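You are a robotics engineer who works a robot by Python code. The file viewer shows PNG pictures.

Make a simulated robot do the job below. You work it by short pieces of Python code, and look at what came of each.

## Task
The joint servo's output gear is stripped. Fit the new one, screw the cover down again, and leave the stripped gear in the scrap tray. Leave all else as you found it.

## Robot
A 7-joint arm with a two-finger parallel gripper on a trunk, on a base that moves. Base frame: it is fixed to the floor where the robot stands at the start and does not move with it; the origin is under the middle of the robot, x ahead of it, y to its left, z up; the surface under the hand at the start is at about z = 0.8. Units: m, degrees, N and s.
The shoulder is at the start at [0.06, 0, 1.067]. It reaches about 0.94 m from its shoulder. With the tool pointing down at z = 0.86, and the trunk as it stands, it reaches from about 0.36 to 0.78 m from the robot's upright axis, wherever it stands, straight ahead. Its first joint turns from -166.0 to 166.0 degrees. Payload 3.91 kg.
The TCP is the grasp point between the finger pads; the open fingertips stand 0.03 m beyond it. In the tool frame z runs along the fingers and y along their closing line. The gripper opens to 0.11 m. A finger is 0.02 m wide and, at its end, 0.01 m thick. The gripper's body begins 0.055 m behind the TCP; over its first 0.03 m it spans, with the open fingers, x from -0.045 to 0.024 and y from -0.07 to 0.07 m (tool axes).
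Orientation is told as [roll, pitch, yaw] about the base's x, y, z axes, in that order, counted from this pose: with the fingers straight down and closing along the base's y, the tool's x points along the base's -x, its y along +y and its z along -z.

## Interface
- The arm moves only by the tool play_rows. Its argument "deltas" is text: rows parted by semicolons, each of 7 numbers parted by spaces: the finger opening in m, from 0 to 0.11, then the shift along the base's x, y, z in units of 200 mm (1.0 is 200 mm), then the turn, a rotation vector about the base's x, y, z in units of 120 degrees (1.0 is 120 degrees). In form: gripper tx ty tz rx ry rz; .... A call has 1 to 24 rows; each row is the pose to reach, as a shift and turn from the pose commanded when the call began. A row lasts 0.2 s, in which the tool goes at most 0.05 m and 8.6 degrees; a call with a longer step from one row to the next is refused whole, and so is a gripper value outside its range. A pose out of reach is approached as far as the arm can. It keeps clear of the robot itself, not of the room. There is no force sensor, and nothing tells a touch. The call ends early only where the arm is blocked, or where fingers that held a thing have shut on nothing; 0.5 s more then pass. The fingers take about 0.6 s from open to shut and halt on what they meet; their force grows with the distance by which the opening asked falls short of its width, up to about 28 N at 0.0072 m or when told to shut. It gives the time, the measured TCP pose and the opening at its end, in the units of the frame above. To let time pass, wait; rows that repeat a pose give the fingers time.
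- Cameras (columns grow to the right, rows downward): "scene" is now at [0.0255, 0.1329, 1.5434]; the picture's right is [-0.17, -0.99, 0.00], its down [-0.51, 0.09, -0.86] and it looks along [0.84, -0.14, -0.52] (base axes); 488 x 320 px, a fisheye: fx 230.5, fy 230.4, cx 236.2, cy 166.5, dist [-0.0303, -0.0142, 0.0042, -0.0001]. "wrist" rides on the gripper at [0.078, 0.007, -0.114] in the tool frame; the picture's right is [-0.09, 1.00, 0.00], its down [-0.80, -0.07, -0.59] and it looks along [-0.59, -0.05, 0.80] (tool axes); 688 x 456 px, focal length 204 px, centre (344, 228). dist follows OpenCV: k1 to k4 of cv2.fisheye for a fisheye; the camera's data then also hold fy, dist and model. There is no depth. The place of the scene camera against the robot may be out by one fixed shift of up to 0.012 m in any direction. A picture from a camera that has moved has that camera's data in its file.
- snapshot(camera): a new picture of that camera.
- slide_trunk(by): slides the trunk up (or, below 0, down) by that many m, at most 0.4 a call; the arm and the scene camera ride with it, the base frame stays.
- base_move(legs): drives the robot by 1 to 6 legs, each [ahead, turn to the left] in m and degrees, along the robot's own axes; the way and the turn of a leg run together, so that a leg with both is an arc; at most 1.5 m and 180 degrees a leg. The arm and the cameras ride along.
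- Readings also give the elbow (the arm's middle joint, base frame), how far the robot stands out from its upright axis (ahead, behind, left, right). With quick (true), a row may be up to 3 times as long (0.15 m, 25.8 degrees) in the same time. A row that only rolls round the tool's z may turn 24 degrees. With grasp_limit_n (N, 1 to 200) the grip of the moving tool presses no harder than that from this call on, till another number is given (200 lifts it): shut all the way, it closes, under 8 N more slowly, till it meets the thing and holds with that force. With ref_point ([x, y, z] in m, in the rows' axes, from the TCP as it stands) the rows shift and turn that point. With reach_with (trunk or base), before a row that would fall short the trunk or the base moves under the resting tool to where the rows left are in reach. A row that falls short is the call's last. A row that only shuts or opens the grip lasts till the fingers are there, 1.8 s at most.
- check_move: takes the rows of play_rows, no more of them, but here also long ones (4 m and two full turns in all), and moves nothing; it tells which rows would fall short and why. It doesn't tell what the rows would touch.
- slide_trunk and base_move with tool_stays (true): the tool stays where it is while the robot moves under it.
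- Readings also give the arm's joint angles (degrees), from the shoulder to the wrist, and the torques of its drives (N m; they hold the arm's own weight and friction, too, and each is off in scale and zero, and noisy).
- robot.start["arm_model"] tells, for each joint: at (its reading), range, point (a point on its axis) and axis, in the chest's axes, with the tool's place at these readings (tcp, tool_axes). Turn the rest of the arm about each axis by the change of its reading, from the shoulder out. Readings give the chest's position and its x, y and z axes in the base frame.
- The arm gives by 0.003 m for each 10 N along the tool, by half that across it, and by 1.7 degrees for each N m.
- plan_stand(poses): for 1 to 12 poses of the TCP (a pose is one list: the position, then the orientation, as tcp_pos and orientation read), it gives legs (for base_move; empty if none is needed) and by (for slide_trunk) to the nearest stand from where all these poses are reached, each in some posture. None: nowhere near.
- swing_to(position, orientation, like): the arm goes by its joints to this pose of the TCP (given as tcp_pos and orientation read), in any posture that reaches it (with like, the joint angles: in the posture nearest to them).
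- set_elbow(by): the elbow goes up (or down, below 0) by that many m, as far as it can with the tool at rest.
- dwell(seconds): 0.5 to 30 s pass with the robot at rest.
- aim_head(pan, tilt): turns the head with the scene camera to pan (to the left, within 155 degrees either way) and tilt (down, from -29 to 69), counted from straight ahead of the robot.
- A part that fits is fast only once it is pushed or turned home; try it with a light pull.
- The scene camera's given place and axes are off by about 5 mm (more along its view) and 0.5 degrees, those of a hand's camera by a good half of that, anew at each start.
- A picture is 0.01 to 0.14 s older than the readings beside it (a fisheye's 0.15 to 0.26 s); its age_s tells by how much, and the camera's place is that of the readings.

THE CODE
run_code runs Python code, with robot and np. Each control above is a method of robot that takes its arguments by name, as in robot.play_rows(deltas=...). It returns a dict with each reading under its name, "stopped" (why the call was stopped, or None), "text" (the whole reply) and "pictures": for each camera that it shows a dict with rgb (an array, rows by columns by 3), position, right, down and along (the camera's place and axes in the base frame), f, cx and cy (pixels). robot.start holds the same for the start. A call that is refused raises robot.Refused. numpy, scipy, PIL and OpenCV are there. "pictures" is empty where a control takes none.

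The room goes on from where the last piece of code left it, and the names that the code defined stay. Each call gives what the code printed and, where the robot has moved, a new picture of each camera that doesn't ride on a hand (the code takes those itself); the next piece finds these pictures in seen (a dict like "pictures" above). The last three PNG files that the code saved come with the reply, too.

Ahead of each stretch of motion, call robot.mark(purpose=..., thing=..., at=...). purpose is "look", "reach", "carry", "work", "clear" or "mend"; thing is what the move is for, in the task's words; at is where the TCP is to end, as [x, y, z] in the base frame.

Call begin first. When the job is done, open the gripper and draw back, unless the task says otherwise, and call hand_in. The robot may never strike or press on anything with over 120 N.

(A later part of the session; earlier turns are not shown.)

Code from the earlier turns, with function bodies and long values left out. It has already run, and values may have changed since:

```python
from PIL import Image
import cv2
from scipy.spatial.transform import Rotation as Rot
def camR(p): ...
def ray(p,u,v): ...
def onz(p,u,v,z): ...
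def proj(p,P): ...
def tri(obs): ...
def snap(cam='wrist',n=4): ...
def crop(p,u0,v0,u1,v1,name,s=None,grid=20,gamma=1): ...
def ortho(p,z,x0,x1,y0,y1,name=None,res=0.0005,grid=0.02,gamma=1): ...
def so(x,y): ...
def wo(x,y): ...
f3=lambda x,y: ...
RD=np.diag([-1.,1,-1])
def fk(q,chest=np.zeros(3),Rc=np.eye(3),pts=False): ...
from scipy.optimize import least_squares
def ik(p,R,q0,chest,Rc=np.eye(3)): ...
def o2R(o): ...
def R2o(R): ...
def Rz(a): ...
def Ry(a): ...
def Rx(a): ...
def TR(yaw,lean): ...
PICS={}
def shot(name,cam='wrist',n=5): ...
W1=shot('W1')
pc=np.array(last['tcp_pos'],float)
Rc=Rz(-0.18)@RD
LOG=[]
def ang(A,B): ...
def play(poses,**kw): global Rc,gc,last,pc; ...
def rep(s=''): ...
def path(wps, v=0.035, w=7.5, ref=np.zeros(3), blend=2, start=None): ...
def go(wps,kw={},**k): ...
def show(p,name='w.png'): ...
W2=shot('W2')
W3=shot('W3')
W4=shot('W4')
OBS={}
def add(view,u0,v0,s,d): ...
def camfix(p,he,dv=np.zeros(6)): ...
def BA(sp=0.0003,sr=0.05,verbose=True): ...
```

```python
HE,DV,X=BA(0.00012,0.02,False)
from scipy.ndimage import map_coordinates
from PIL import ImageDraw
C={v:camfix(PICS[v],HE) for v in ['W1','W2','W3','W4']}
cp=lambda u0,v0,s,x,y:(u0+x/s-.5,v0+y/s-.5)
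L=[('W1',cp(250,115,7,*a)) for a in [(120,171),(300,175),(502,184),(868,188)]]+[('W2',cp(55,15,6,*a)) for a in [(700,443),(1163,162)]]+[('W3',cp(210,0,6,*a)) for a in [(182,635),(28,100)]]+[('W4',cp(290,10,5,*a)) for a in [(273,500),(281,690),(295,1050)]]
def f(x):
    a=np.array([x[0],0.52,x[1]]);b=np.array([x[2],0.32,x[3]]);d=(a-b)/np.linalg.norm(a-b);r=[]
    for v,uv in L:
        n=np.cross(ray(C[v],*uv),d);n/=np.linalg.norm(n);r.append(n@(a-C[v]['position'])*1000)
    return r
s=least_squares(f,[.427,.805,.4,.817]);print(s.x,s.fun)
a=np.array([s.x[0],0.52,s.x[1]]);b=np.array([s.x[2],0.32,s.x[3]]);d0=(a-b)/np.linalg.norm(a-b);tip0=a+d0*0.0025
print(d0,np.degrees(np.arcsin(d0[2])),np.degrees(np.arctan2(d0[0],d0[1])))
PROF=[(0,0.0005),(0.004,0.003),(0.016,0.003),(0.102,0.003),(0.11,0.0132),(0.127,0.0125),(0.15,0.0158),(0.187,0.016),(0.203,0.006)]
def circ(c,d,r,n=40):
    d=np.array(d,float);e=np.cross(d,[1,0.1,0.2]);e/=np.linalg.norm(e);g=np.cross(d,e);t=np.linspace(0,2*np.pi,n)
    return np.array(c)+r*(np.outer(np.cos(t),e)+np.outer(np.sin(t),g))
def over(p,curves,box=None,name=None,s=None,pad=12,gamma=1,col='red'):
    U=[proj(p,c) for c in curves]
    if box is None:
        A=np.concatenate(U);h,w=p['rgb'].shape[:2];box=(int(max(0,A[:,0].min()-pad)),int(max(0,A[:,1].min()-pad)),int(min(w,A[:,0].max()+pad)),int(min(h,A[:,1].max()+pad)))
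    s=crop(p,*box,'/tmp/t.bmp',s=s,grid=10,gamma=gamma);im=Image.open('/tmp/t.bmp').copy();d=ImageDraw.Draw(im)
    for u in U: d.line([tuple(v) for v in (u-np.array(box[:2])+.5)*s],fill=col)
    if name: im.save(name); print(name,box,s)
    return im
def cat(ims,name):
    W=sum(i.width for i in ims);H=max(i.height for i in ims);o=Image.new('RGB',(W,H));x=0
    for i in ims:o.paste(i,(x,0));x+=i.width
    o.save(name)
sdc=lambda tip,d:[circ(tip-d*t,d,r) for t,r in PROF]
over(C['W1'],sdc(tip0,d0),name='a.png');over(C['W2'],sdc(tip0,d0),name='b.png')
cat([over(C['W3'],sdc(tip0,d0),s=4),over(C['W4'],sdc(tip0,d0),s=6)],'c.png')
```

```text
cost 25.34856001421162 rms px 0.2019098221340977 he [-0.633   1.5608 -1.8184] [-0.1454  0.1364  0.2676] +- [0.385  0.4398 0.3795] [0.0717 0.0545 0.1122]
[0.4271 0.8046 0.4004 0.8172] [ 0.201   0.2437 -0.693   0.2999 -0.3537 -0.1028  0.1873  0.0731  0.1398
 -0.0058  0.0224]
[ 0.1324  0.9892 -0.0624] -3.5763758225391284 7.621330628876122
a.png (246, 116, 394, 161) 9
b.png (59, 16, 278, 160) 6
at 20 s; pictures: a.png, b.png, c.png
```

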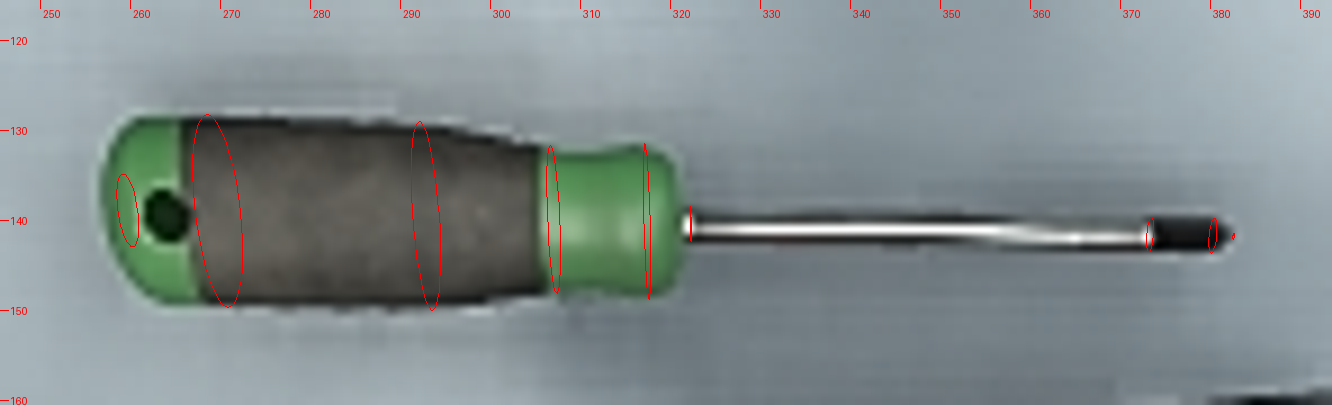

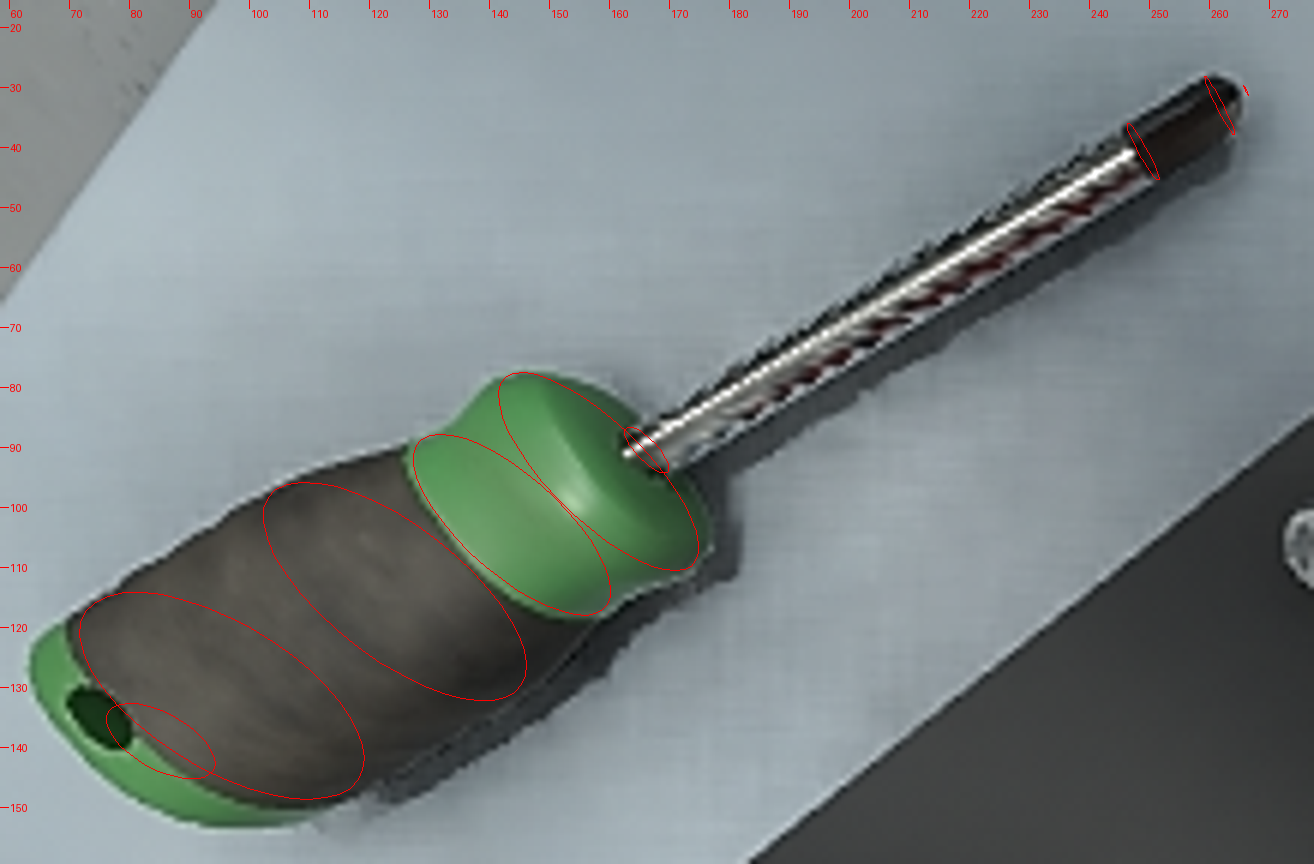

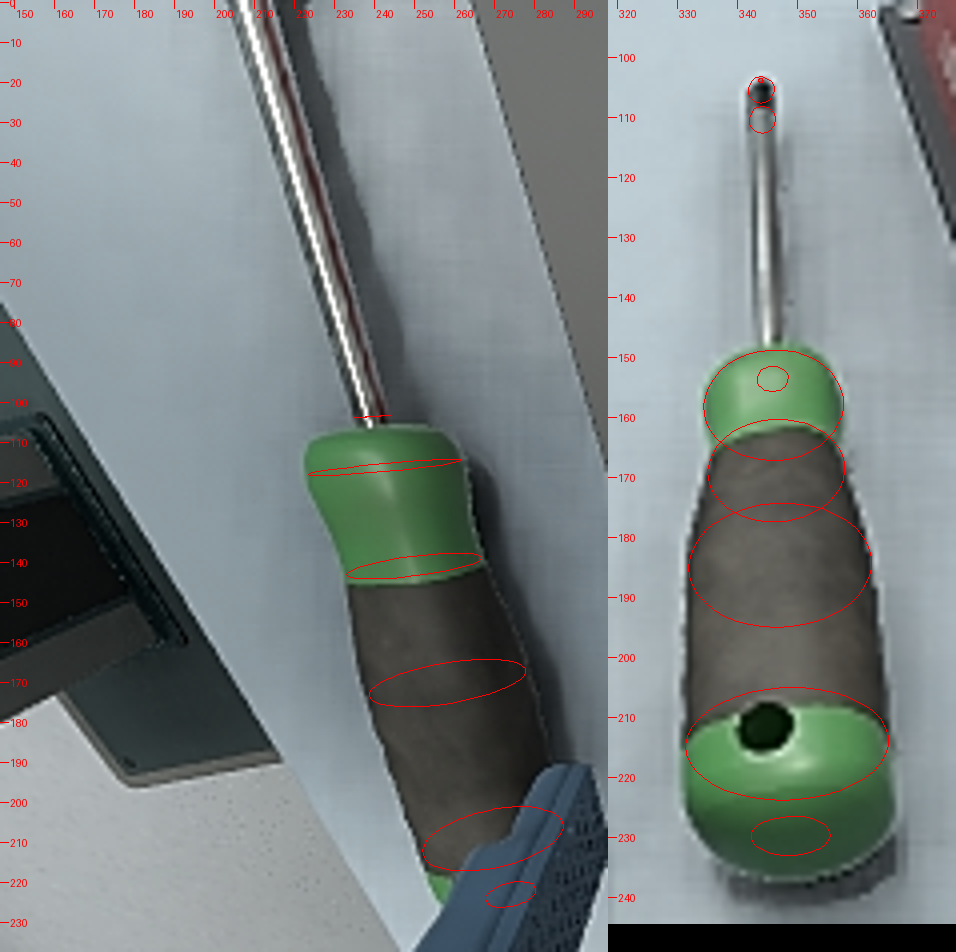

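```python
tip0=tip0-d0*0.0007
PROF=[(0,0.0005),(0.0035,0.003),(0.0155,0.003),(0.1025,0.003),(0.109,0.0132),(0.1275,0.0122),(0.15,0.0158),(0.189,0.0158),(0.207,0.006)]
GP=tip0-d0*0.175; GP[2]=0.824; GR=TR(-97.6,66); print(GP)
CAMT=np.array([0.078,0.0073,-0.114]); CAMR=Rot.from_matrix([PICS[v]['R'].T@camR(PICS[v]) for v in ['W1','W2','W3','W4']]).mean().as_matrix()
def tool(p):
    R=Rot.from_matrix(camR(p)).as_matrix()@CAMR.T; return np.array(p['position'])-R@CAMT,R
def look(name,n=4,pr=True):
    p=shot(name,'wrist',n); q=camfix(p,HE); q['tp'],q['tR']=tool(p); q['pc']=pc.copy();q['Rc']=Rc.copy(); C[name]=q
    if pr: print(name,'cam-based tool',q['tp'],'err mm',((q['tp']-pc)*1000).round(1),'deg',np.degrees(Rot.from_matrix(q['tR']@Rc.T).as_rotvec()).round(2))
    return q
robot.mark(purpose='reach',thing='screwdriver',at=list(GP))
go([(GP+[-0.001,-0.008,0.011],GR,0.05,0.02),(GP,GR,0.046,0.008)])
q=look('W5'); over(q,sdc(tip0,d0),box=(250,40,440,270),name='a.png')
```

```text
[0.4042 0.3487 0.824 ]
 t 21.8 tcp [0.403, 0.3488, 0.8243] [-0.4, 66.3, -98.0] w 0.0468 err mm [-1.2  0.1  0.3] deg [ 0.32  0.12 -0.03] q [45.0, 55.6, 12.1, 124.1, 55.9, 58.3, 7.0] tau [0.1, -19.56, 2.45, -0.48, 0.17, 1.03, -0.04]
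W5 cam-based tool [0.4024 0.3491 0.8242] err mm [-1.8  0.5  0.2] deg [0.24 0.17 0.06]
a.png (250, 40, 440, 270) 4
at 22 s; pictures: scene, a.png
```

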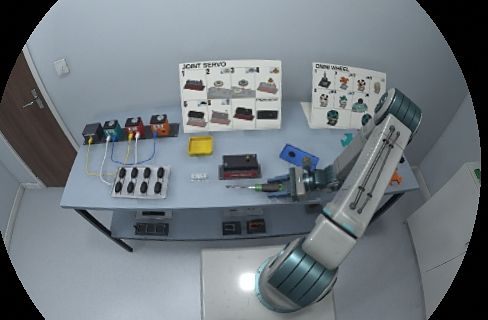

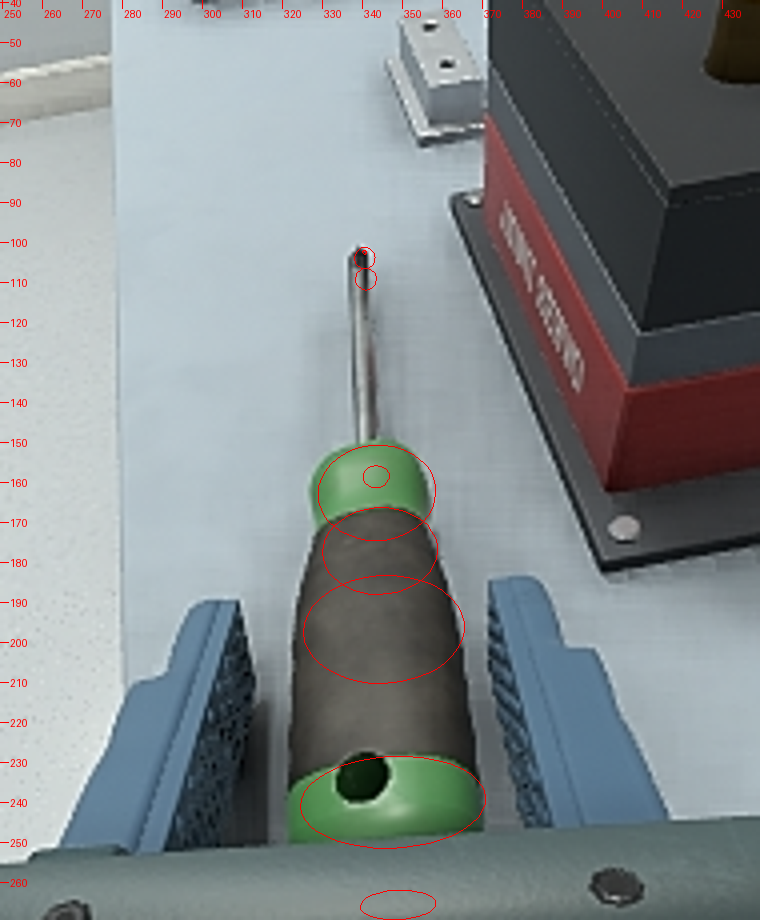

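```python
add('W5',250,40,4,dict(cnR=(672,187),pnR=(602,565),pnL=(450,194),rnR=(624,528),h1=(447,64),h2=(430,27),hole=(362,777),tip=(358,246)))
print([(l[0],l[2]['clock']) for l in LOG])
for v,l in zip(['W2','W3','W4','W5'],LOG): PICS[v]['pc']=l[0];PICS[v]['Rc']=l[1]
PICS['W1']['pc']=PICS['W1']['tcp'].copy();PICS['W1']['Rc']=Rz(-0.18)@RD
def mkcam(p,tp,tR,he):
    R=tR@CAMR@Rot.from_rotvec(he[3:6]).as_matrix(); q=dict(p)
    q.update(position=tp+tR@(CAMT+he[:3]),right=R[:,0],down=R[:,1],along=R[:,2],cx=343.5,cy=227.5,tp=tp,tR=tR); return q
rv=lambda A,B:Rot.from_matrix(A@B.T).as_rotvec()
GROUPS=[['cnR','cfR','cnL','cfL'],['pnR','pfR','pnL','pfL'],['h1','h2'],['sA','sB']]
def BA2(sc=(0.0003,0.05),sr=(0.0008,0.15),sk=(0.0008,0.15),verbose=True):
    views=sorted({v for v,k in OBS}); names=sorted({k for v,k in OBS if sum(kk==k for vv,kk in OBS)>1})
    X0=[tri([(PICS[v],*OBS[v,k]) for v in views if (v,k) in OBS])[0] for k in names];TL={v:tool(PICS[v]) for v in views}
    def un(x): return x[:6],x[6:12],dict(zip(views,x[12:12+6*len(views)].reshape(-1,6))),dict(zip(names,x[12+6*len(views):].reshape(-1,3)))
    keys=[vk for vk in OBS if vk[1] in names]
    def cams(x):
        he,off,dv,X=un(x); return {v:mkcam(PICS[v],PICS[v]['pc']+dv[v][:3],Rot.from_rotvec(dv[v][3:]).as_matrix()@PICS[v]['Rc'],he) for v in views}
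    def f(x):
        he,off,dv,X=un(x); Cc=cams(x)
        r=[(proj(Cc[v],X[k])-OBS[v,k])/0.25 for v,k in keys]
        r+=[he[:3]/0.003,he[3:]/np.radians(0.3),off[:3]/0.0015,off[3:]/np.radians(0.1)]
        for v in views:
            c=Cc[v];p=PICS[v]
            r+=[(dv[v][:3]-off[:3])/sc[0],(dv[v][3:]-p['Rc']@off[3:])/np.radians(sc[1]),(c['tp']-p['tcp'])/sr[0],rv(c['tR'],p['R'])/np.radians(sr[1]),(c['tp']-TL[v][0])/sk[0],rv(c['tR'],TL[v][1])/np.radians(sk[1])]
        for g in GROUPS:
            z=np.array([X[k][2] for k in g]); r.append((z-z.mean())/0.00005)
        return np.concatenate(r)
    s=least_squares(f,np.r_[np.zeros(12+6*len(views)),np.ravel(X0)],x_scale=0.001,loss='soft_l1',f_scale=3); he,off,dv,X=un(s.x)
    sd=np.sqrt(np.diag(np.linalg.inv(s.jac.T@s.jac))); hs,_,_,Xs=un(sd)
    res=s.fun[:2*len(keys)].reshape(-1,2)*0.25
    print('cost %.1f rms px %.3f'%(s.cost,res.std()),'he',(he[:3]*1000).round(2),np.degrees(he[3:]).round(2),'+-',(hs[:3]*1000).round(2),np.degrees(hs[3:]).round(2),'off',(off[:3]*1000).round(2),np.degrees(off[3:]).round(2))
    if verbose:
        for v in views: print(v,(dv[v][:3]*1000).round(2),np.degrees(dv[v][3:]).round(2),'rd',((PICS[v]['tcp']-PICS[v]['pc'])*1000).round(1),'cam',((TL[v][0]-PICS[v]['pc'])*1000).round(1),np.degrees(rv(TL[v][1],PICS[v]['Rc'])).round(2))
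        if verbose>1:
            for k in names: print(k,X[k],(Xs[k]*1000).round(1))
        print([(k,r.round(1)) for k,r in zip(keys,res) if abs(r).max()>0.7])
    return he,off,X,cams(s.x)
big=(0.02,5);tiny=(0.00005,0.01)
BA2(tiny,(0.003,1),big,0);BA2(big,tiny,big,0);BA2(big,big,tiny,0)
HE,OFF,X,C=BA2(verbose=2)
for v in ['W1','W2','W3','W4','W5']:
    rd=PICS[v]['rd'];a,b=fk(rd['joint angles'],np.array([0.0059,0.375,1.067]),Rz(-0.18));print(v,((a-PICS[v]['pc'])*1000).round(1),np.degrees(rv(b,PICS[v]['Rc'])).round(2),rd['chest position'],rd['chest axes'],rd['trunk travel left (down, up)'])
```

```text
[(array([0.55, 0.52, 0.91]), 15.2), (array([0.475, 0.345, 0.865]), 17.9), (array([0.397, 0.31 , 0.862]), 20.3), (array([0.4042, 0.3487, 0.824 ]), 21.8)]
cost 80.1 rms px 0.259 he [ 0.48 -1.44 -3.07] [0.02 0.32 0.15] +- [0.32 0.34 0.28] [0.1  0.1  0.12] off [-0.24  0.26 -0.02] [-0.04  0.01 -0.01]
cost 57.4 rms px 0.239 he [-0.81  1.39 -2.26] [ 0.03  0.09 -0.32] +- [0.26 0.26 0.25] [0.05 0.03 0.08] off [-0.01  0.01 -0.  ] [-0.  0.  0.]
cost 98.2 rms px 0.286 he [-0.1   0.02 -3.31] [-0.13  0.09  0.21] +- [0.27 0.28 0.27] [0.05 0.04 0.08] off [-0.02  0.02 -0.01] [-0.  0.  0.]
cost 56.0 rms px 0.182 he [ 0.25 -0.32 -3.19] [-0.05  0.2  -0.  ] +- [0.36 0.43 0.54] [0.07 0.07 0.12] off [-0.49  0.58 -0.13] [-0.02  0.07  0.01]
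W1 [-0.55  0.42 -0.29] [ 0.02  0.04 -0.04] rd [0. 0. 0.] cam [-1.4  0.6 -1.5] [ 0.03 -0.02 -0.08]
W2 [-0.36  0.74 -0.49] [0.03 0.1  0.03] rd [-0.6  0.2 -1.6] cam [ 0.3  1.4 -0.8] [-0.11  0.24  0.07]
W3 [-0.72  0.86  0.23] [ 0.07 -0.02  0.01] rd [-0.4  2.1  1. ] cam [-0.3  1.5  0.6] [-0.01 -0.08  0.06]
W4 [-0.04  0.24  0.02] [ 0.05 -0.04 -0.13] rd [ 0.2 -0.1  0.1] cam [ 0.  -0.2  0.2] [ 0.03 -0.16 -0.24]
W5 [-0.79  0.63 -0.13] [0.1  0.02 0.02] rd [-1.2  0.1  0.3] cam [-1.8  0.5  0.2] [0.24 0.17 0.06]
blk [0.4247 0.506  0.8076] [0.4 0.4 1. ]
cfL [0.5169 0.5261 0.8706] [0.5 0.4 0.4]
cfR [0.5169 0.4066 0.8706] [0.5 0.4 0.4]
cnL [0.465  0.5261 0.8706] [0.4 0.4 0.4]
cnR [0.4651 0.4063 0.8707] [0.4 0.4 0.4]
h1 [0.4707 0.6017 0.8165] [0.5 0.5 0.5]
h2 [0.4708 0.6319 0.8165] [0.6 0.6 0.5]
hole [0.3997 0.3332 0.8319] [0.4 0.5 0.5]
neck [0.4135 0.4205 0.8112] [0.5 0.6 1. ]
pfL [0.5228 0.5444 0.8048] [0.5 0.5 0.5]
pfR [0.5229 0.389  0.8048] [0.5 0.4 0.5]
pnL [0.4591 0.5445 0.8048] [0.4 0.4 0.5]
pnR [0.4591 0.3884 0.8048] [0.4 0.4 0.5]
rfR [0.5162 0.3953 0.8071] [0.5 0.4 0.6]
rnL [0.4659 0.5377 0.8081] [0.5 0.4 1.1]
rnR [0.4659 0.3954 0.8071] [0.4 0.4 0.5]
sA [0.507  0.4165 0.8742] [0.5 0.4 0.5]
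sB [0.4748 0.5165 0.8742] [0.4 0.4 0.5]
sh [0.4908 0.4402 0.8895] [0.4 0.4 0.5]
tip [0.4267 0.5225 0.8066] [0.4 0.6 0.6]
[(('W1', 'cnR'), array([-0.7, -0.1])), (('W1', 'neck'), array([ 0.6, -0.7]))]
W1 [-0.8 -0.2  0. ] [-0.04 -0.01  0.01] [0.0059, 0.375, 1.0663] [[1.0, -0.0031, 0.0], [0.0031, 1.0, -0.0001], [0.0, 0.0001, 1.0]] [-0.512, 0.098]
W2 [-1.   1.1 -0.3] [-0.07  0.3   0.11] [0.0061, 0.3751, 1.0663] [[1.0, -0.0032, -0.0002], [0.0032, 1.0, -0.0002], [0.0002, 0.0002, 1.0]] [-0.512, 0.098]
W3 [-0.4  2.1  1.6] [ 0.07 -0.13  0.14] [0.0059, 0.375, 1.0663] [[1.0, -0.0032, 0.0001], [0.0032, 1.0, 0.0], [-0.0001, 0.0, 1.0]] [-0.512, 0.098]
W4 [-0.6  0.7  0.5] [ 0.07 -0.17 -0.14] [0.006, 0.3747, 1.0663] [[1.0, -0.0032, -0.0001], [0.0032, 1.0, 0.0002], [0.0001, -0.0002, 1.0]] [-0.512, 0.098]
W5 [-1.1  1.2  0.6] [0.25 0.06 0.1 ] [0.006, 0.3748, 1.0663] [[1.0, -0.0032, -0.0001], [0.0032, 1.0, 0.0001], [0.0001, -0.0001, 1.0]] [-0.512, 0.098]
at 22 s; pictures: none, as the robot has not moved
```

```python
play([(pc,Rc,0.0)]); rep()
def look(name,n=4,pr=True):
    p=shot(name,'wrist',n); p['pc']=pc.copy();p['Rc']=Rc.copy(); tp,tR=tool(p)
    e=(2*OFF[:3]+(tp-pc)+(p['tcp']-pc))/4; er=(2*Rc@OFF[3:]+rv(tR,Rc)+rv(p['R'],Rc))/4
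    q=mkcam(p,pc+e,Rot.from_rotvec(er).as_matrix()@Rc,HE); C[name]=q
    if pr: print(name,'cam-based err mm',((tp-pc)*1000).round(1),'deg',np.degrees(rv(tR,Rc)).round(2))
    return q
c5=C['W5']; tip0=np.array([0.4268,0.5218,0.8053])
TIP=c5['tR'].T@(tip0-c5['tp']); DIR=c5['tR'].T@d0; HOLE=c5['tR'].T@(X['hole']-c5['tp']); print(TIP,DIR,HOLE)
q=look('W6'); cat([over(c5,sdc(tip0,d0),box=(290,90,400,260),s=6),over(q,sdc(q['tp']+q['tR']@TIP,q['tR']@DIR),box=(290,90,400,260),s=6)],'a.png')
```

```text
t 22.8 tcp [0.4028, 0.3487, 0.8243] [-0.4, 66.3, -97.9] w 0.0327 err mm [-1.4  0.   0.3] deg [0.32 0.12 0.07] q [45.0, 55.6, 12.0, 124.1, 55.9, 58.3, 7.1] tau [0.27, -18.91, 2.05, -0.69, 0.11, 1.09, -0.01]
[0.0536 0.0005 0.1667] [0.3474 0.0008 0.9377] [ 0.0007 -0.0016 -0.0183]
W6 cam-based err mm [-1.8  0.4  0.2] deg [0.23 0.17 0.09]
at 23 s; pictures: scene, a.png
```

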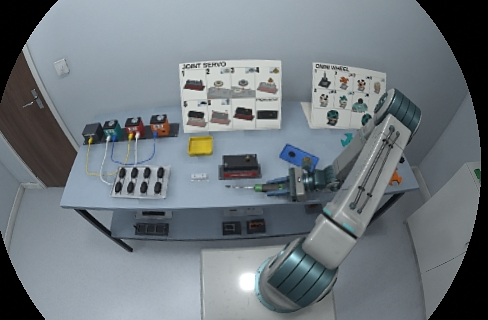

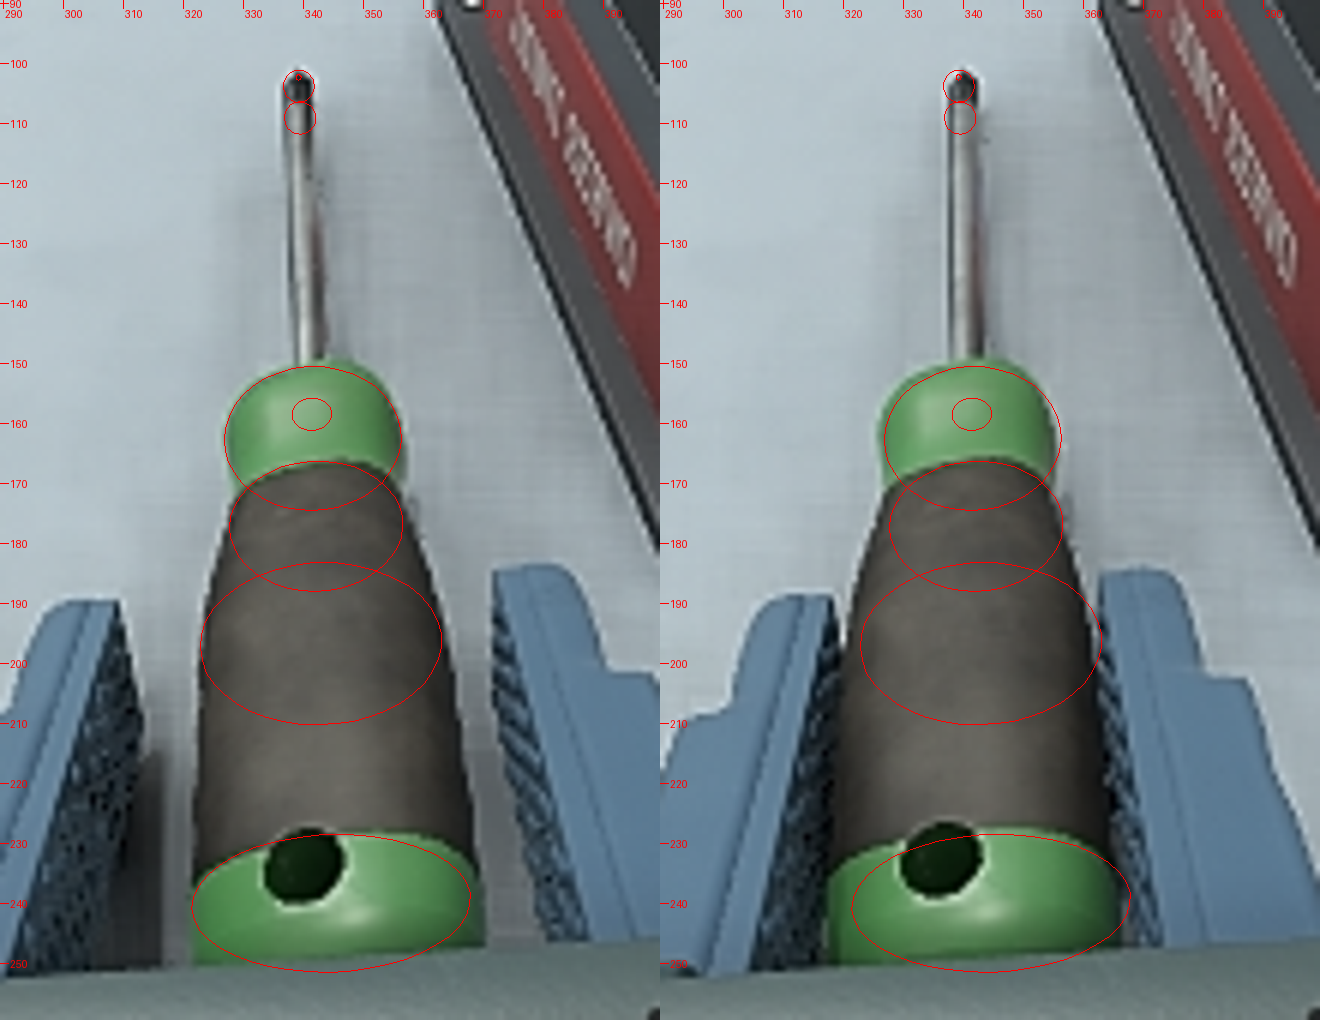

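```python
TIP[1]=0;DIR[1]=0;DIR/=np.linalg.norm(DIR)
def SR(yaw):
    ax=np.cross(DIR,[0,0,1.]);A=Rot.from_rotvec(ax/np.linalg.norm(ax)*np.arccos(DIR[2])).as_matrix(); return Rz(yaw)@RD@A
print(SR(-97)@DIR)
tg=X['sB']+[0,0,0.012]
robot.mark(purpose='carry',thing='screwdriver to the left cover screw',at=list(tg-SR(-97)@TIP))
go([(tip0+[0,0,0.035],TR(-97.6,62),0,0.025),([0.432,0.52,0.90],TR(-97.3,25),0),(tg+[-0.004,0,0.015],TR(-97,-12),0),(tg,SR(-97),0,0.01)],ref=TIP)
q=look('W7'); S4=shot('S4','scene',8); show(q)
cat([over(q,sdc(q['tp']+q['tR']@TIP,q['tR']@DIR),box=(290,80,400,250),s=6),over(q,[],box=(300,75,400,165),s=9)],'a.png')
```

```text
[-0.  0. -1.]
 t 26.5 tcp [0.4761, 0.5254, 1.0616] [0.1, -19.9, -97.1] w 0.0327 err mm [0.4 1.3 0.5] deg [ 0.41 -0.15 -0.07] q [-12.7, 19.6, 18.7, 104.4, -23.2, 71.3, 138.3] tau [0.01, -16.65, 1.3, -7.1, -0.22, 0.42, 0.0]
W7 cam-based err mm [-1.6  0.7  0.8] deg [ 0.35 -0.2  -0.11]
at 26 s; pictures: scene, w.png, a.png
```

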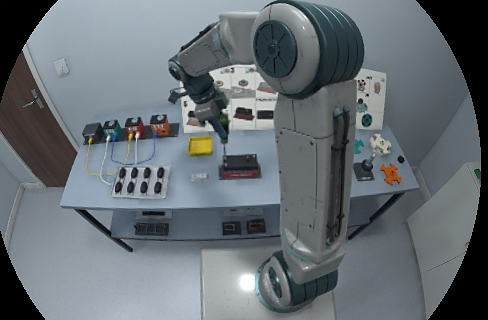

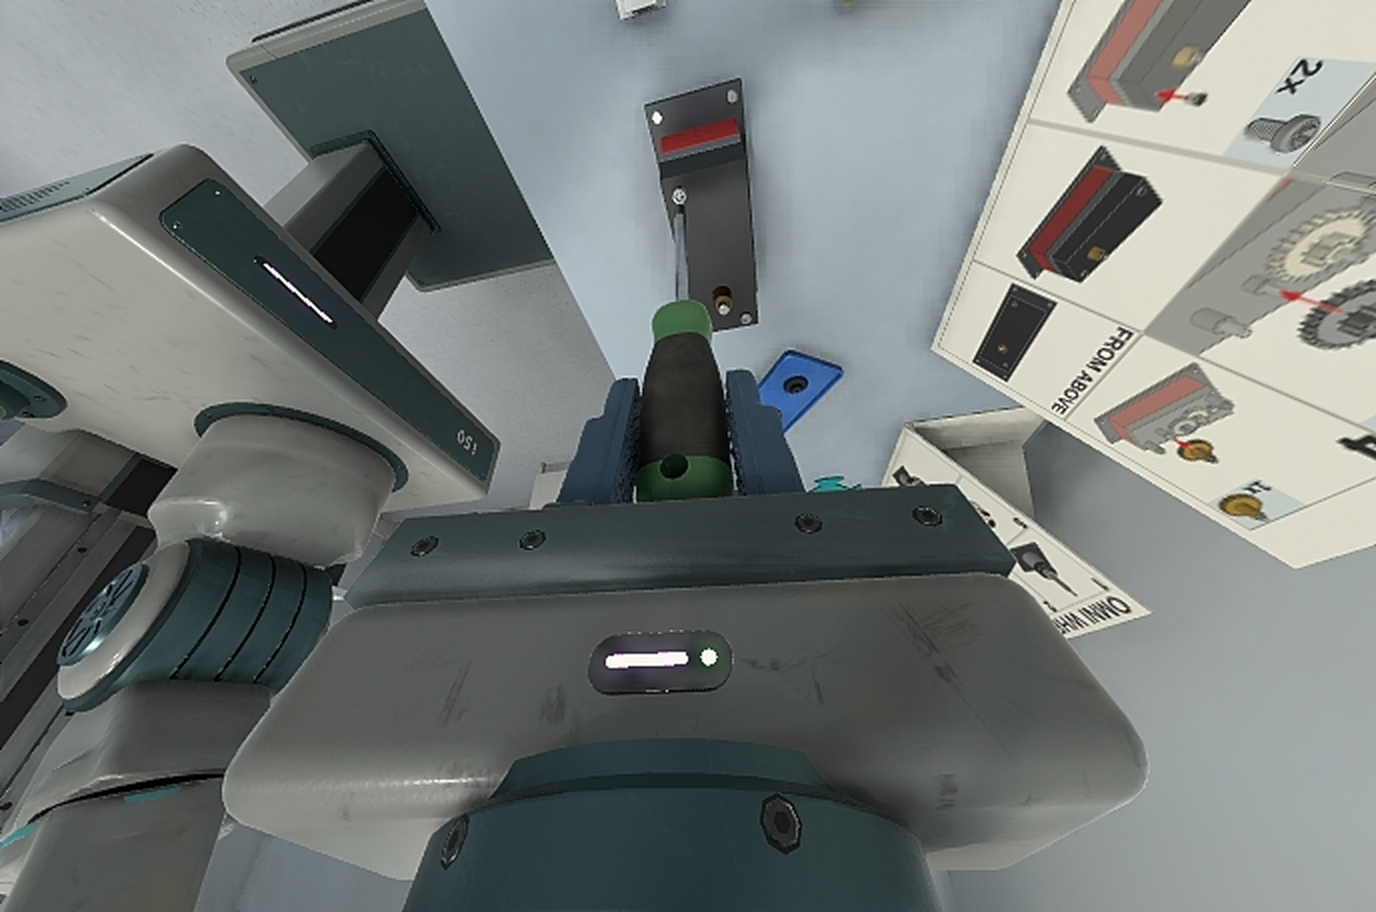

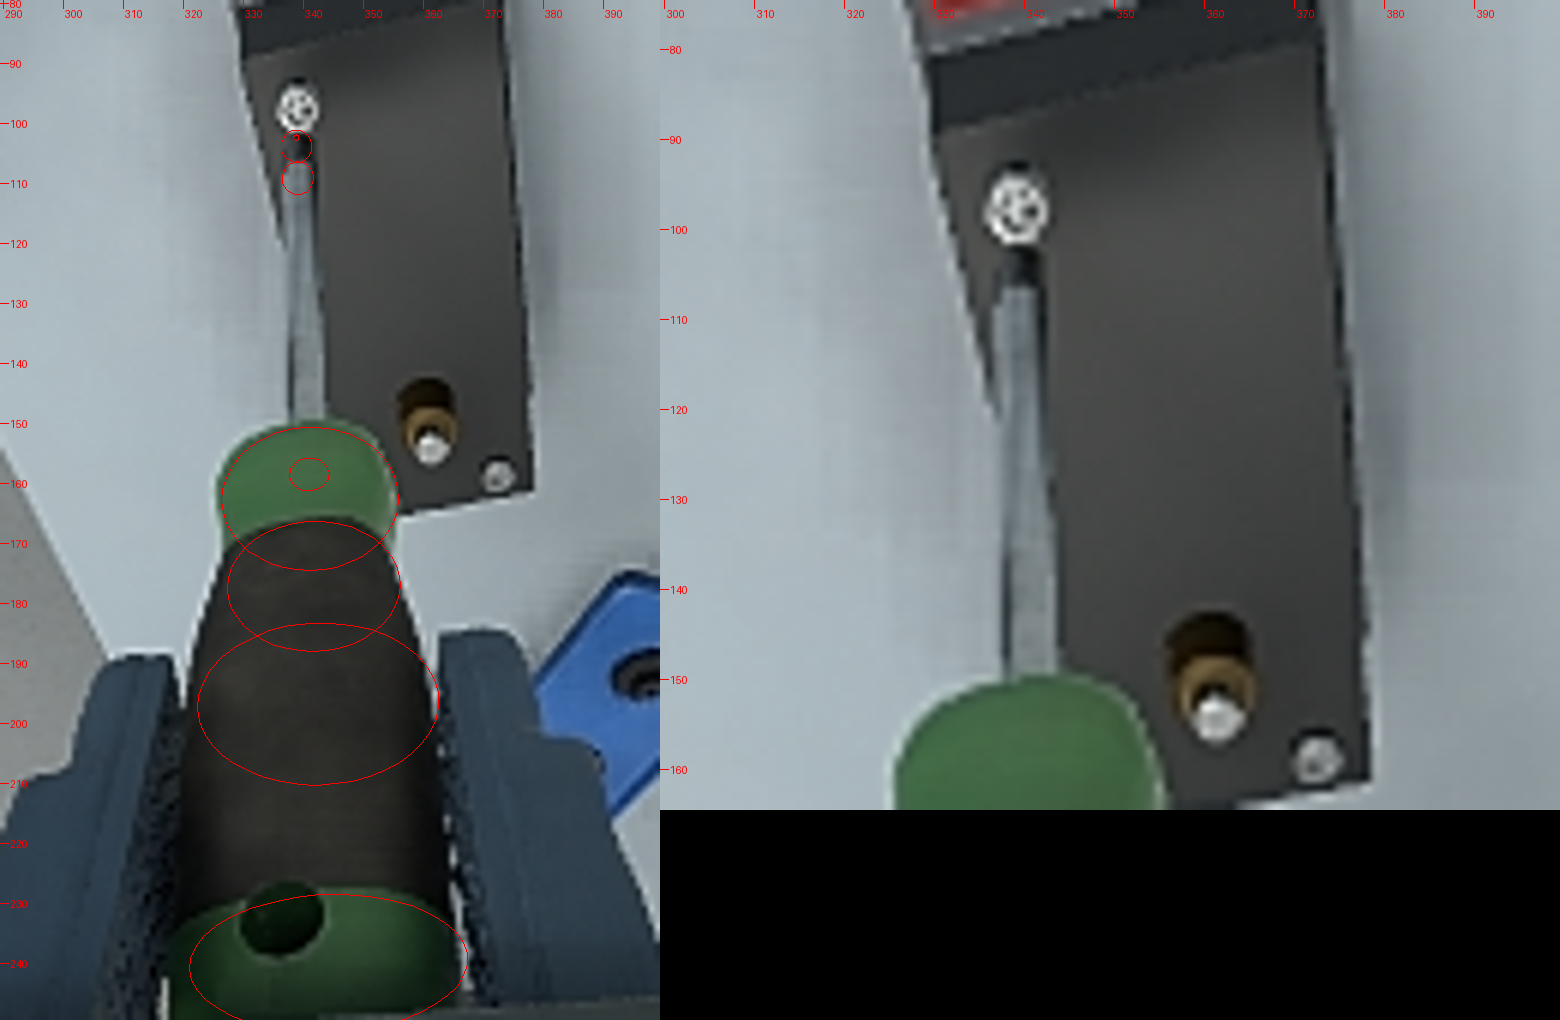

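```python
SYM=[((309.2,189.7),(371.5,184.3),0.0232),(cp(0,0,2,425,545.5),cp(0,0,2,927.5,516),None),(cp(0,0,2,532.5,539.5),cp(0,0,2,808.5,523.5),None),(cp(155,50,6,690,858),cp(250,115,7,1149,466),0.055)]
def symcheck(he):
    c=mkcam(W1,np.zeros(3),np.eye(3),he)
    for a,b,h in SYM:
        s=least_squares(lambda x:np.r_[proj(c,[x[0],x[3]-(h or x[1]),x[2]])-a,proj(c,[x[0],x[3]+(h or x[1]),x[2]])-b,(x[0]-0.024)*1e4 if h is None else x[1]],[0,0.03,0,0]); print(s.x,s.fun.round(2))
symcheck(HE)
def boxpts(c,yaw,hx,hy,z0,z1): return np.array([np.r_[c[:2],0]+Rz(yaw)@np.array([sx*hx,sy*hy,z]) for z in (z0,z1) for sx,sy in ((-1,-1),(1,-1),(1,1),(-1,1))])
ED=[(0,1),(1,2),(2,3),(3,0),(4,5),(5,6),(6,7),(7,4),(0,4),(1,5),(2,6),(3,7)]
SV=np.array([0.4910,0.4664,0.0,0.8705])
def boxes(sv,cover=True): return [boxpts(sv,sv[2],0.032,0.078,sv[3]-0.070,sv[3]-0.066),boxpts(sv,sv[2],0.026,0.06,sv[3]-0.066,sv[3] if cover else sv[3]-0.027)]
def edgeobs(q,B,rng=3.5):
    g=q['rgb'].astype(float);gl=g.mean(2);H=[cv2.convexHull(proj(q,b).astype(np.float32)) for b in B];out=[];ts=np.arange(-rng,rng+.01,0.1)
    for bi,b in enumerate(B):
        U=proj(q,b);cen=U.mean(0)
        for i,j in ED:
            Ln=np.linalg.norm(U[i]-U[j])
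            if Ln<6 or Ln>1500: continue
            n=np.array([U[j,1]-U[i,1],U[i,0]-U[j,0]])/Ln
            if n@(U[i]-cen)<0:n=-n
            for s in np.linspace(2.5/Ln,1-2.5/Ln,min(40,max(2,int(Ln/2)))):
                u=proj(q,b[i]*(1-s)+b[j]*s)
                if not(5<u[0]<682 and 5<u[1]<450): continue
                if any(cv2.pointPolygonTest(h,tuple(map(float,u+n*k)),False)>0 for h in H for k in (0.1,3)): continue
                pts=u+np.outer(ts,n);v=map_coordinates(gl,[pts[:,1],pts[:,0]],order=1)
                ci=g[int(round(pts[0,1])),int(round(pts[0,0]))]
                lo,hi=v[:8].mean(),v[-8:].mean()
                if hi-lo<45 or hi<110 or abs(ci[2]-ci[0])>14 or ci[1]-ci[2]>8: continue
                k=np.where((v[:-1]<(lo+hi)/2)&(v[1:]>=(lo+hi)/2))[0]
                if len(k)==1: out.append((bi,i,j,s,n,pts[k[0]]+n*0.05))
    return out
def edgeres(q,B,E):
    P=np.array([B[e[0]][e[1]]*(1-e[3])+B[e[0]][e[2]]*e[3] for e in E]);return ((proj(q,P)-np.array([e[5] for e in E]))*np.array([e[4] for e in E])).sum(1)
def pnp(q,cover=True,pr=True):
    B=boxes(SV,cover);tp,tR=q['tp'],q['tR'];x=np.zeros(7)
    mk=lambda x:mkcam(q,tp+x[:3],Rot.from_rotvec(x[3:6]).as_matrix()@tR,HE)
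    for it in range(2):
        E=edgeobs(mk(x),B,4.5-it*1.3)
        s=least_squares(lambda x:np.r_[(edgeres(mk(x),B,E)-x[6])/0.4,x[:3]/0.0006,x[3:6]/np.radians(0.15),x[6]/0.2],x,x_scale=[.001]*6+[.1],loss='soft_l1');x=s.x
    if pr: print('pnp n',len(E),'rms %.2f'%(s.fun[:len(E)].std()*.4),(x[:3]*1000).round(2),np.degrees(x[3:6]).round(2),'bias %.2f'%x[6])
    return mk(x)
for v in ['W1','W2','W3','W4','W5','W7']: qq=pnp(C[v])
print('tip-screw',(qq['tp']+qq['tR']@TIP-X['sB'])*1000, proj(qq,X['sB']),cp(300,75,9,1017-660,209),proj(qq,qq['tp']+qq['tR']@TIP))
over(S4,sdc(qq['tp']+qq['tR']@TIP,qq['tR']@DIR)+[b[[4,5,6,7,4]] for b in boxes(SV)],box=(185,100,285,190),name='a.png')
crop(PICS['W7'],480,0,688,290,'b.png',grid=0)
```

```text
[ 0.0126 -0.      0.0224 -0.0009] [-0.02 -0.2   0.02  0.2  -0.  ]
[ 0.024   0.0455 -0.0661 -0.0011] [ 0.02  0.36 -0.02 -0.34  0.  ]
[ 0.024   0.025  -0.0662 -0.0011] [ 0.01  0.24 -0.01 -0.23  0.  ]
[ 0.011   0.      0.026  -0.0009] [ 0.01  0.07 -0.01 -0.07  0.  ]
pnp n 115 rms 0.14 [-0.05  0.05 -0.12] [-0.03  0.06 -0.02] bias 0.04
pnp n 161 rms 0.19 [ 0.16  0.25 -0.85] [-0.28  0.1  -0.07] bias 0.01
pnp n 31 rms 0.26 [ 0.02  0.09 -0.19] [-0.04  0.06 -0.06] bias 0.00
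pnp n 150 rms 0.41 [-0.07 -0.29  0.08] [0.02 0.08 0.05] bias 0.01
pnp n 159 rms 0.33 [-0.44 -0.56  0.12] [ 0.12  0.21 -0.03] bias -0.02
pnp n 95 rms 0.29 [ 0.09 -0.15  0.22] [-0.1   0.08 -0.17] bias -0.02
tip-screw [-0.4232  1.0281 12.4593] [339.2035  98.1633] (339.1666666666667, 97.72222222222223) [338.8782 102.4449]
a.png (185, 100, 285, 190) 11
at 26 s; pictures: a.png, b.png
```

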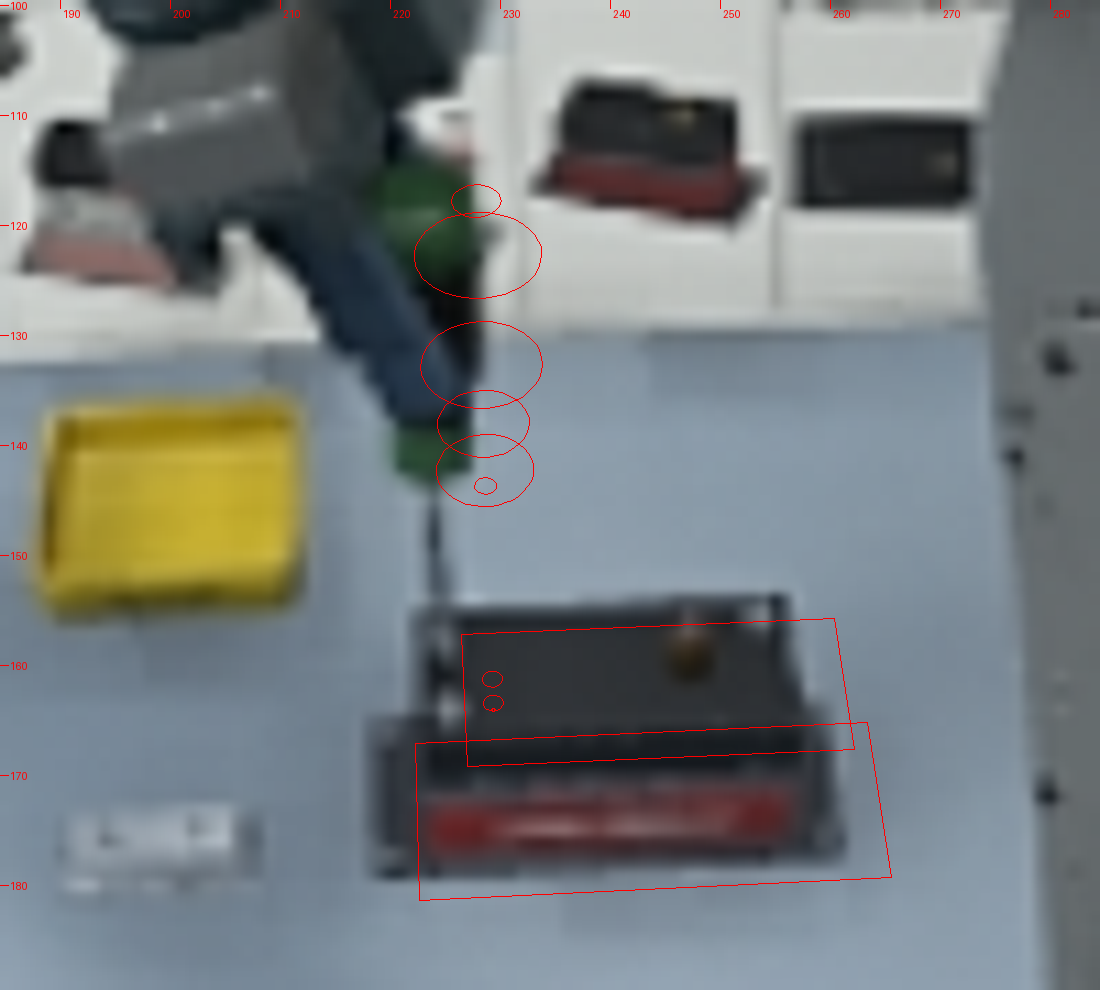

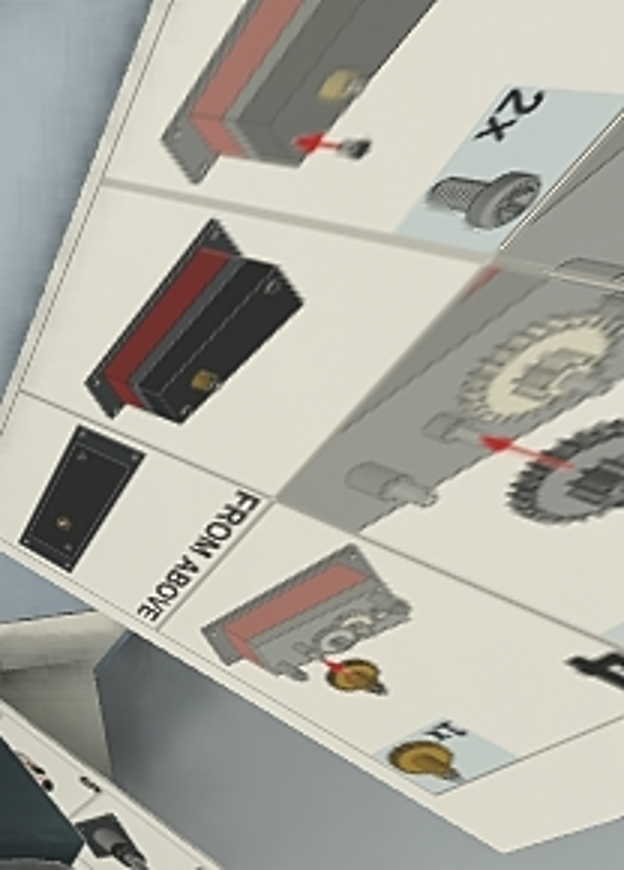

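```python
add('W7',300,75,9,dict(sB=(1017-660,209),sA=(1318-660,758),sh=(1216-660,719)))
DIM=np.array([0.032,0.078,0.066,0.026,0.06,0.027])
def boxes(sv,cover=True,D=None):
    D=DIM if D is None else D
    return [boxpts(sv,sv[2],D[0],D[1],sv[3]-D[2]-0.004,sv[3]-D[2]),boxpts(sv,sv[2],D[3],D[4],sv[3]-D[2],sv[3] if cover else sv[3]-D[5])]
def BA3(views,verbose=True,sc=(0.0004,0.12),sr=(0.0008,0.15)):
    names=['sA','sB','sh','h1','h2','hole','tip','blk'];TL={v:tool(PICS[v]) for v in views}
    EE={v:edgeobs(pnp(C[v],pr=False),boxes(SV)) for v in views}
    keys=[vk for vk in OBS if vk[1] in names and vk[0] in views];n=len(views)
    def un(x): return x[:6],x[6:12],x[12:16],x[16:22],dict(zip(views,x[22:22+6*n].reshape(-1,6))),dict(zip(names,x[22+6*n:].reshape(-1,3)))
    def cams(x):
        he,off,sv,D,dv,X=un(x); return {v:mkcam(PICS[v],PICS[v]['pc']+dv[v][:3],Rot.from_rotvec(dv[v][3:]).as_matrix()@PICS[v]['Rc'],he) for v in views}
    def f(x):
        he,off,sv,D,dv,X=un(x); Cc=cams(x);B=boxes(sv,True,D)
        r=[(proj(Cc[v],X[k])-OBS[v,k])/0.25 for v,k in keys]+[edgeres(Cc[v],B,EE[v])/0.5 for v in views]
        r+=[he[:3]/0.003,he[3:]/np.radians(0.3),off[:3]/0.0015,off[3:]/np.radians(0.1),(D-DIM)/0.0005]
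        c=mkcam(W1,np.zeros(3),np.eye(3),he)
        for (a,b,h),z in zip(SYM,(0.024,-0.066,-0.066,0.025)): r.append([(onz(c,*a,z)+onz(c,*b,z))[1]/2/0.0002,(onz(c,*a,z)-onz(c,*b,z))[0]/0.0003])
        for v in views:
            c=Cc[v];p=PICS[v]
            r+=[(dv[v][:3]-off[:3])/sc[0],(dv[v][3:]-p['Rc']@off[3:])/np.radians(sc[1]),(c['tp']-p['tcp'])/sr[0],rv(c['tR'],p['R'])/np.radians(sr[1]),(c['tp']-TL[v][0])/sr[0],rv(c['tR'],TL[v][1])/np.radians(sr[1])]
        r.append([(X['sA'][2]-X['sB'][2])/5e-5,(X['h1'][2]-X['h2'][2])/5e-5])
        return np.concatenate(r)
    s=least_squares(f,np.r_[HE,OFF,SV,DIM,np.zeros(6*n),np.ravel([X[k] for k in names])],x_scale='jac',loss='soft_l1',f_scale=1.5); he,off,sv,D,dv,Xn=un(s.x)
    print('cost %.1f'%s.cost,'he',(he[:3]*1000).round(2),np.degrees(he[3:]).round(2),'off',(off[:3]*1000).round(2),np.degrees(off[3:]).round(2),'sv',sv,'D',D)
    if verbose:
        for v in views: print(v,(dv[v][:3]*1000).round(2),np.degrees(dv[v][3:]).round(2),'rd',((PICS[v]['tcp']-PICS[v]['pc'])*1000).round(1),'cam',((TL[v][0]-PICS[v]['pc'])*1000).round(1),np.degrees(rv(TL[v][1],PICS[v]['Rc'])).round(2))
        print(Xn)
    return he,off,sv,D,Xn,cams(s.x)
he,off,sv,D,Xn,Cn=BA3(['W1','W2','W3','W4','W5','W7'])
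wire=lambda B:[b[list(e)] for b in B for e in ED]
over(Cn['W5'],wire(boxes(sv,True,D)),name='a.png')
```

```text
cost 125.5 he [ 0.14  0.88 -2.64] [-0.1   0.09 -0.11] off [-0.46  0.57  0.1 ] [-0.02  0.09  0.01] sv [0.4916 0.4666 0.1347 0.8705] D [0.032  0.0781 0.0657 0.0259 0.0598 0.027 ]
W1 [-0.41  0.41 -0.11] [-0.    0.03 -0.02] rd [0. 0. 0.] cam [-1.4  0.6 -1.5] [ 0.03 -0.02 -0.08]
W2 [-0.17  0.6  -1.03] [-0.05  0.21  0.08] rd [-0.6  0.2 -1.6] cam [ 0.3  1.4 -0.8] [-0.11  0.24  0.07]
W3 [-0.65  1.59  0.32] [ 0.01 -0.07  0.06] rd [-0.4  2.1  1. ] cam [-0.3  1.5  0.6] [-0.01 -0.08  0.06]
W4 [-0.21  0.25  0.27] [ 0.07 -0.1  -0.19] rd [ 0.2 -0.1  0.1] cam [ 0.  -0.2  0.2] [ 0.03 -0.16 -0.24]
W5 [-1.01  0.38  0.17] [ 0.21  0.14 -0.03] rd [-1.2  0.1  0.3] cam [-1.8  0.5  0.2] [0.24 0.17 0.06]
W7 [-0.45  0.67  0.46] [ 0.24 -0.1  -0.07] rd [0.4 1.3 0.5] cam [-1.6  0.7  0.8] [ 0.35 -0.2  -0.11]
{'sA': array([0.5078, 0.417 , 0.8739]), 'sB': array([0.4754, 0.517 , 0.8739]), 'sh': array([0.4916, 0.4409, 0.8892]), 'h1': array([0.4711, 0.6015, 0.8166]), 'h2': array([0.4709, 0.6317, 0.8166]), 'hole': array([0.4004, 0.3332, 0.8319]), 'tip': array([0.427 , 0.5225, 0.8067]), 'blk': array([0.4252, 0.506 , 0.8069])}
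a.png (349, 0, 508, 195) 5
at 26 s; pictures: a.png
```

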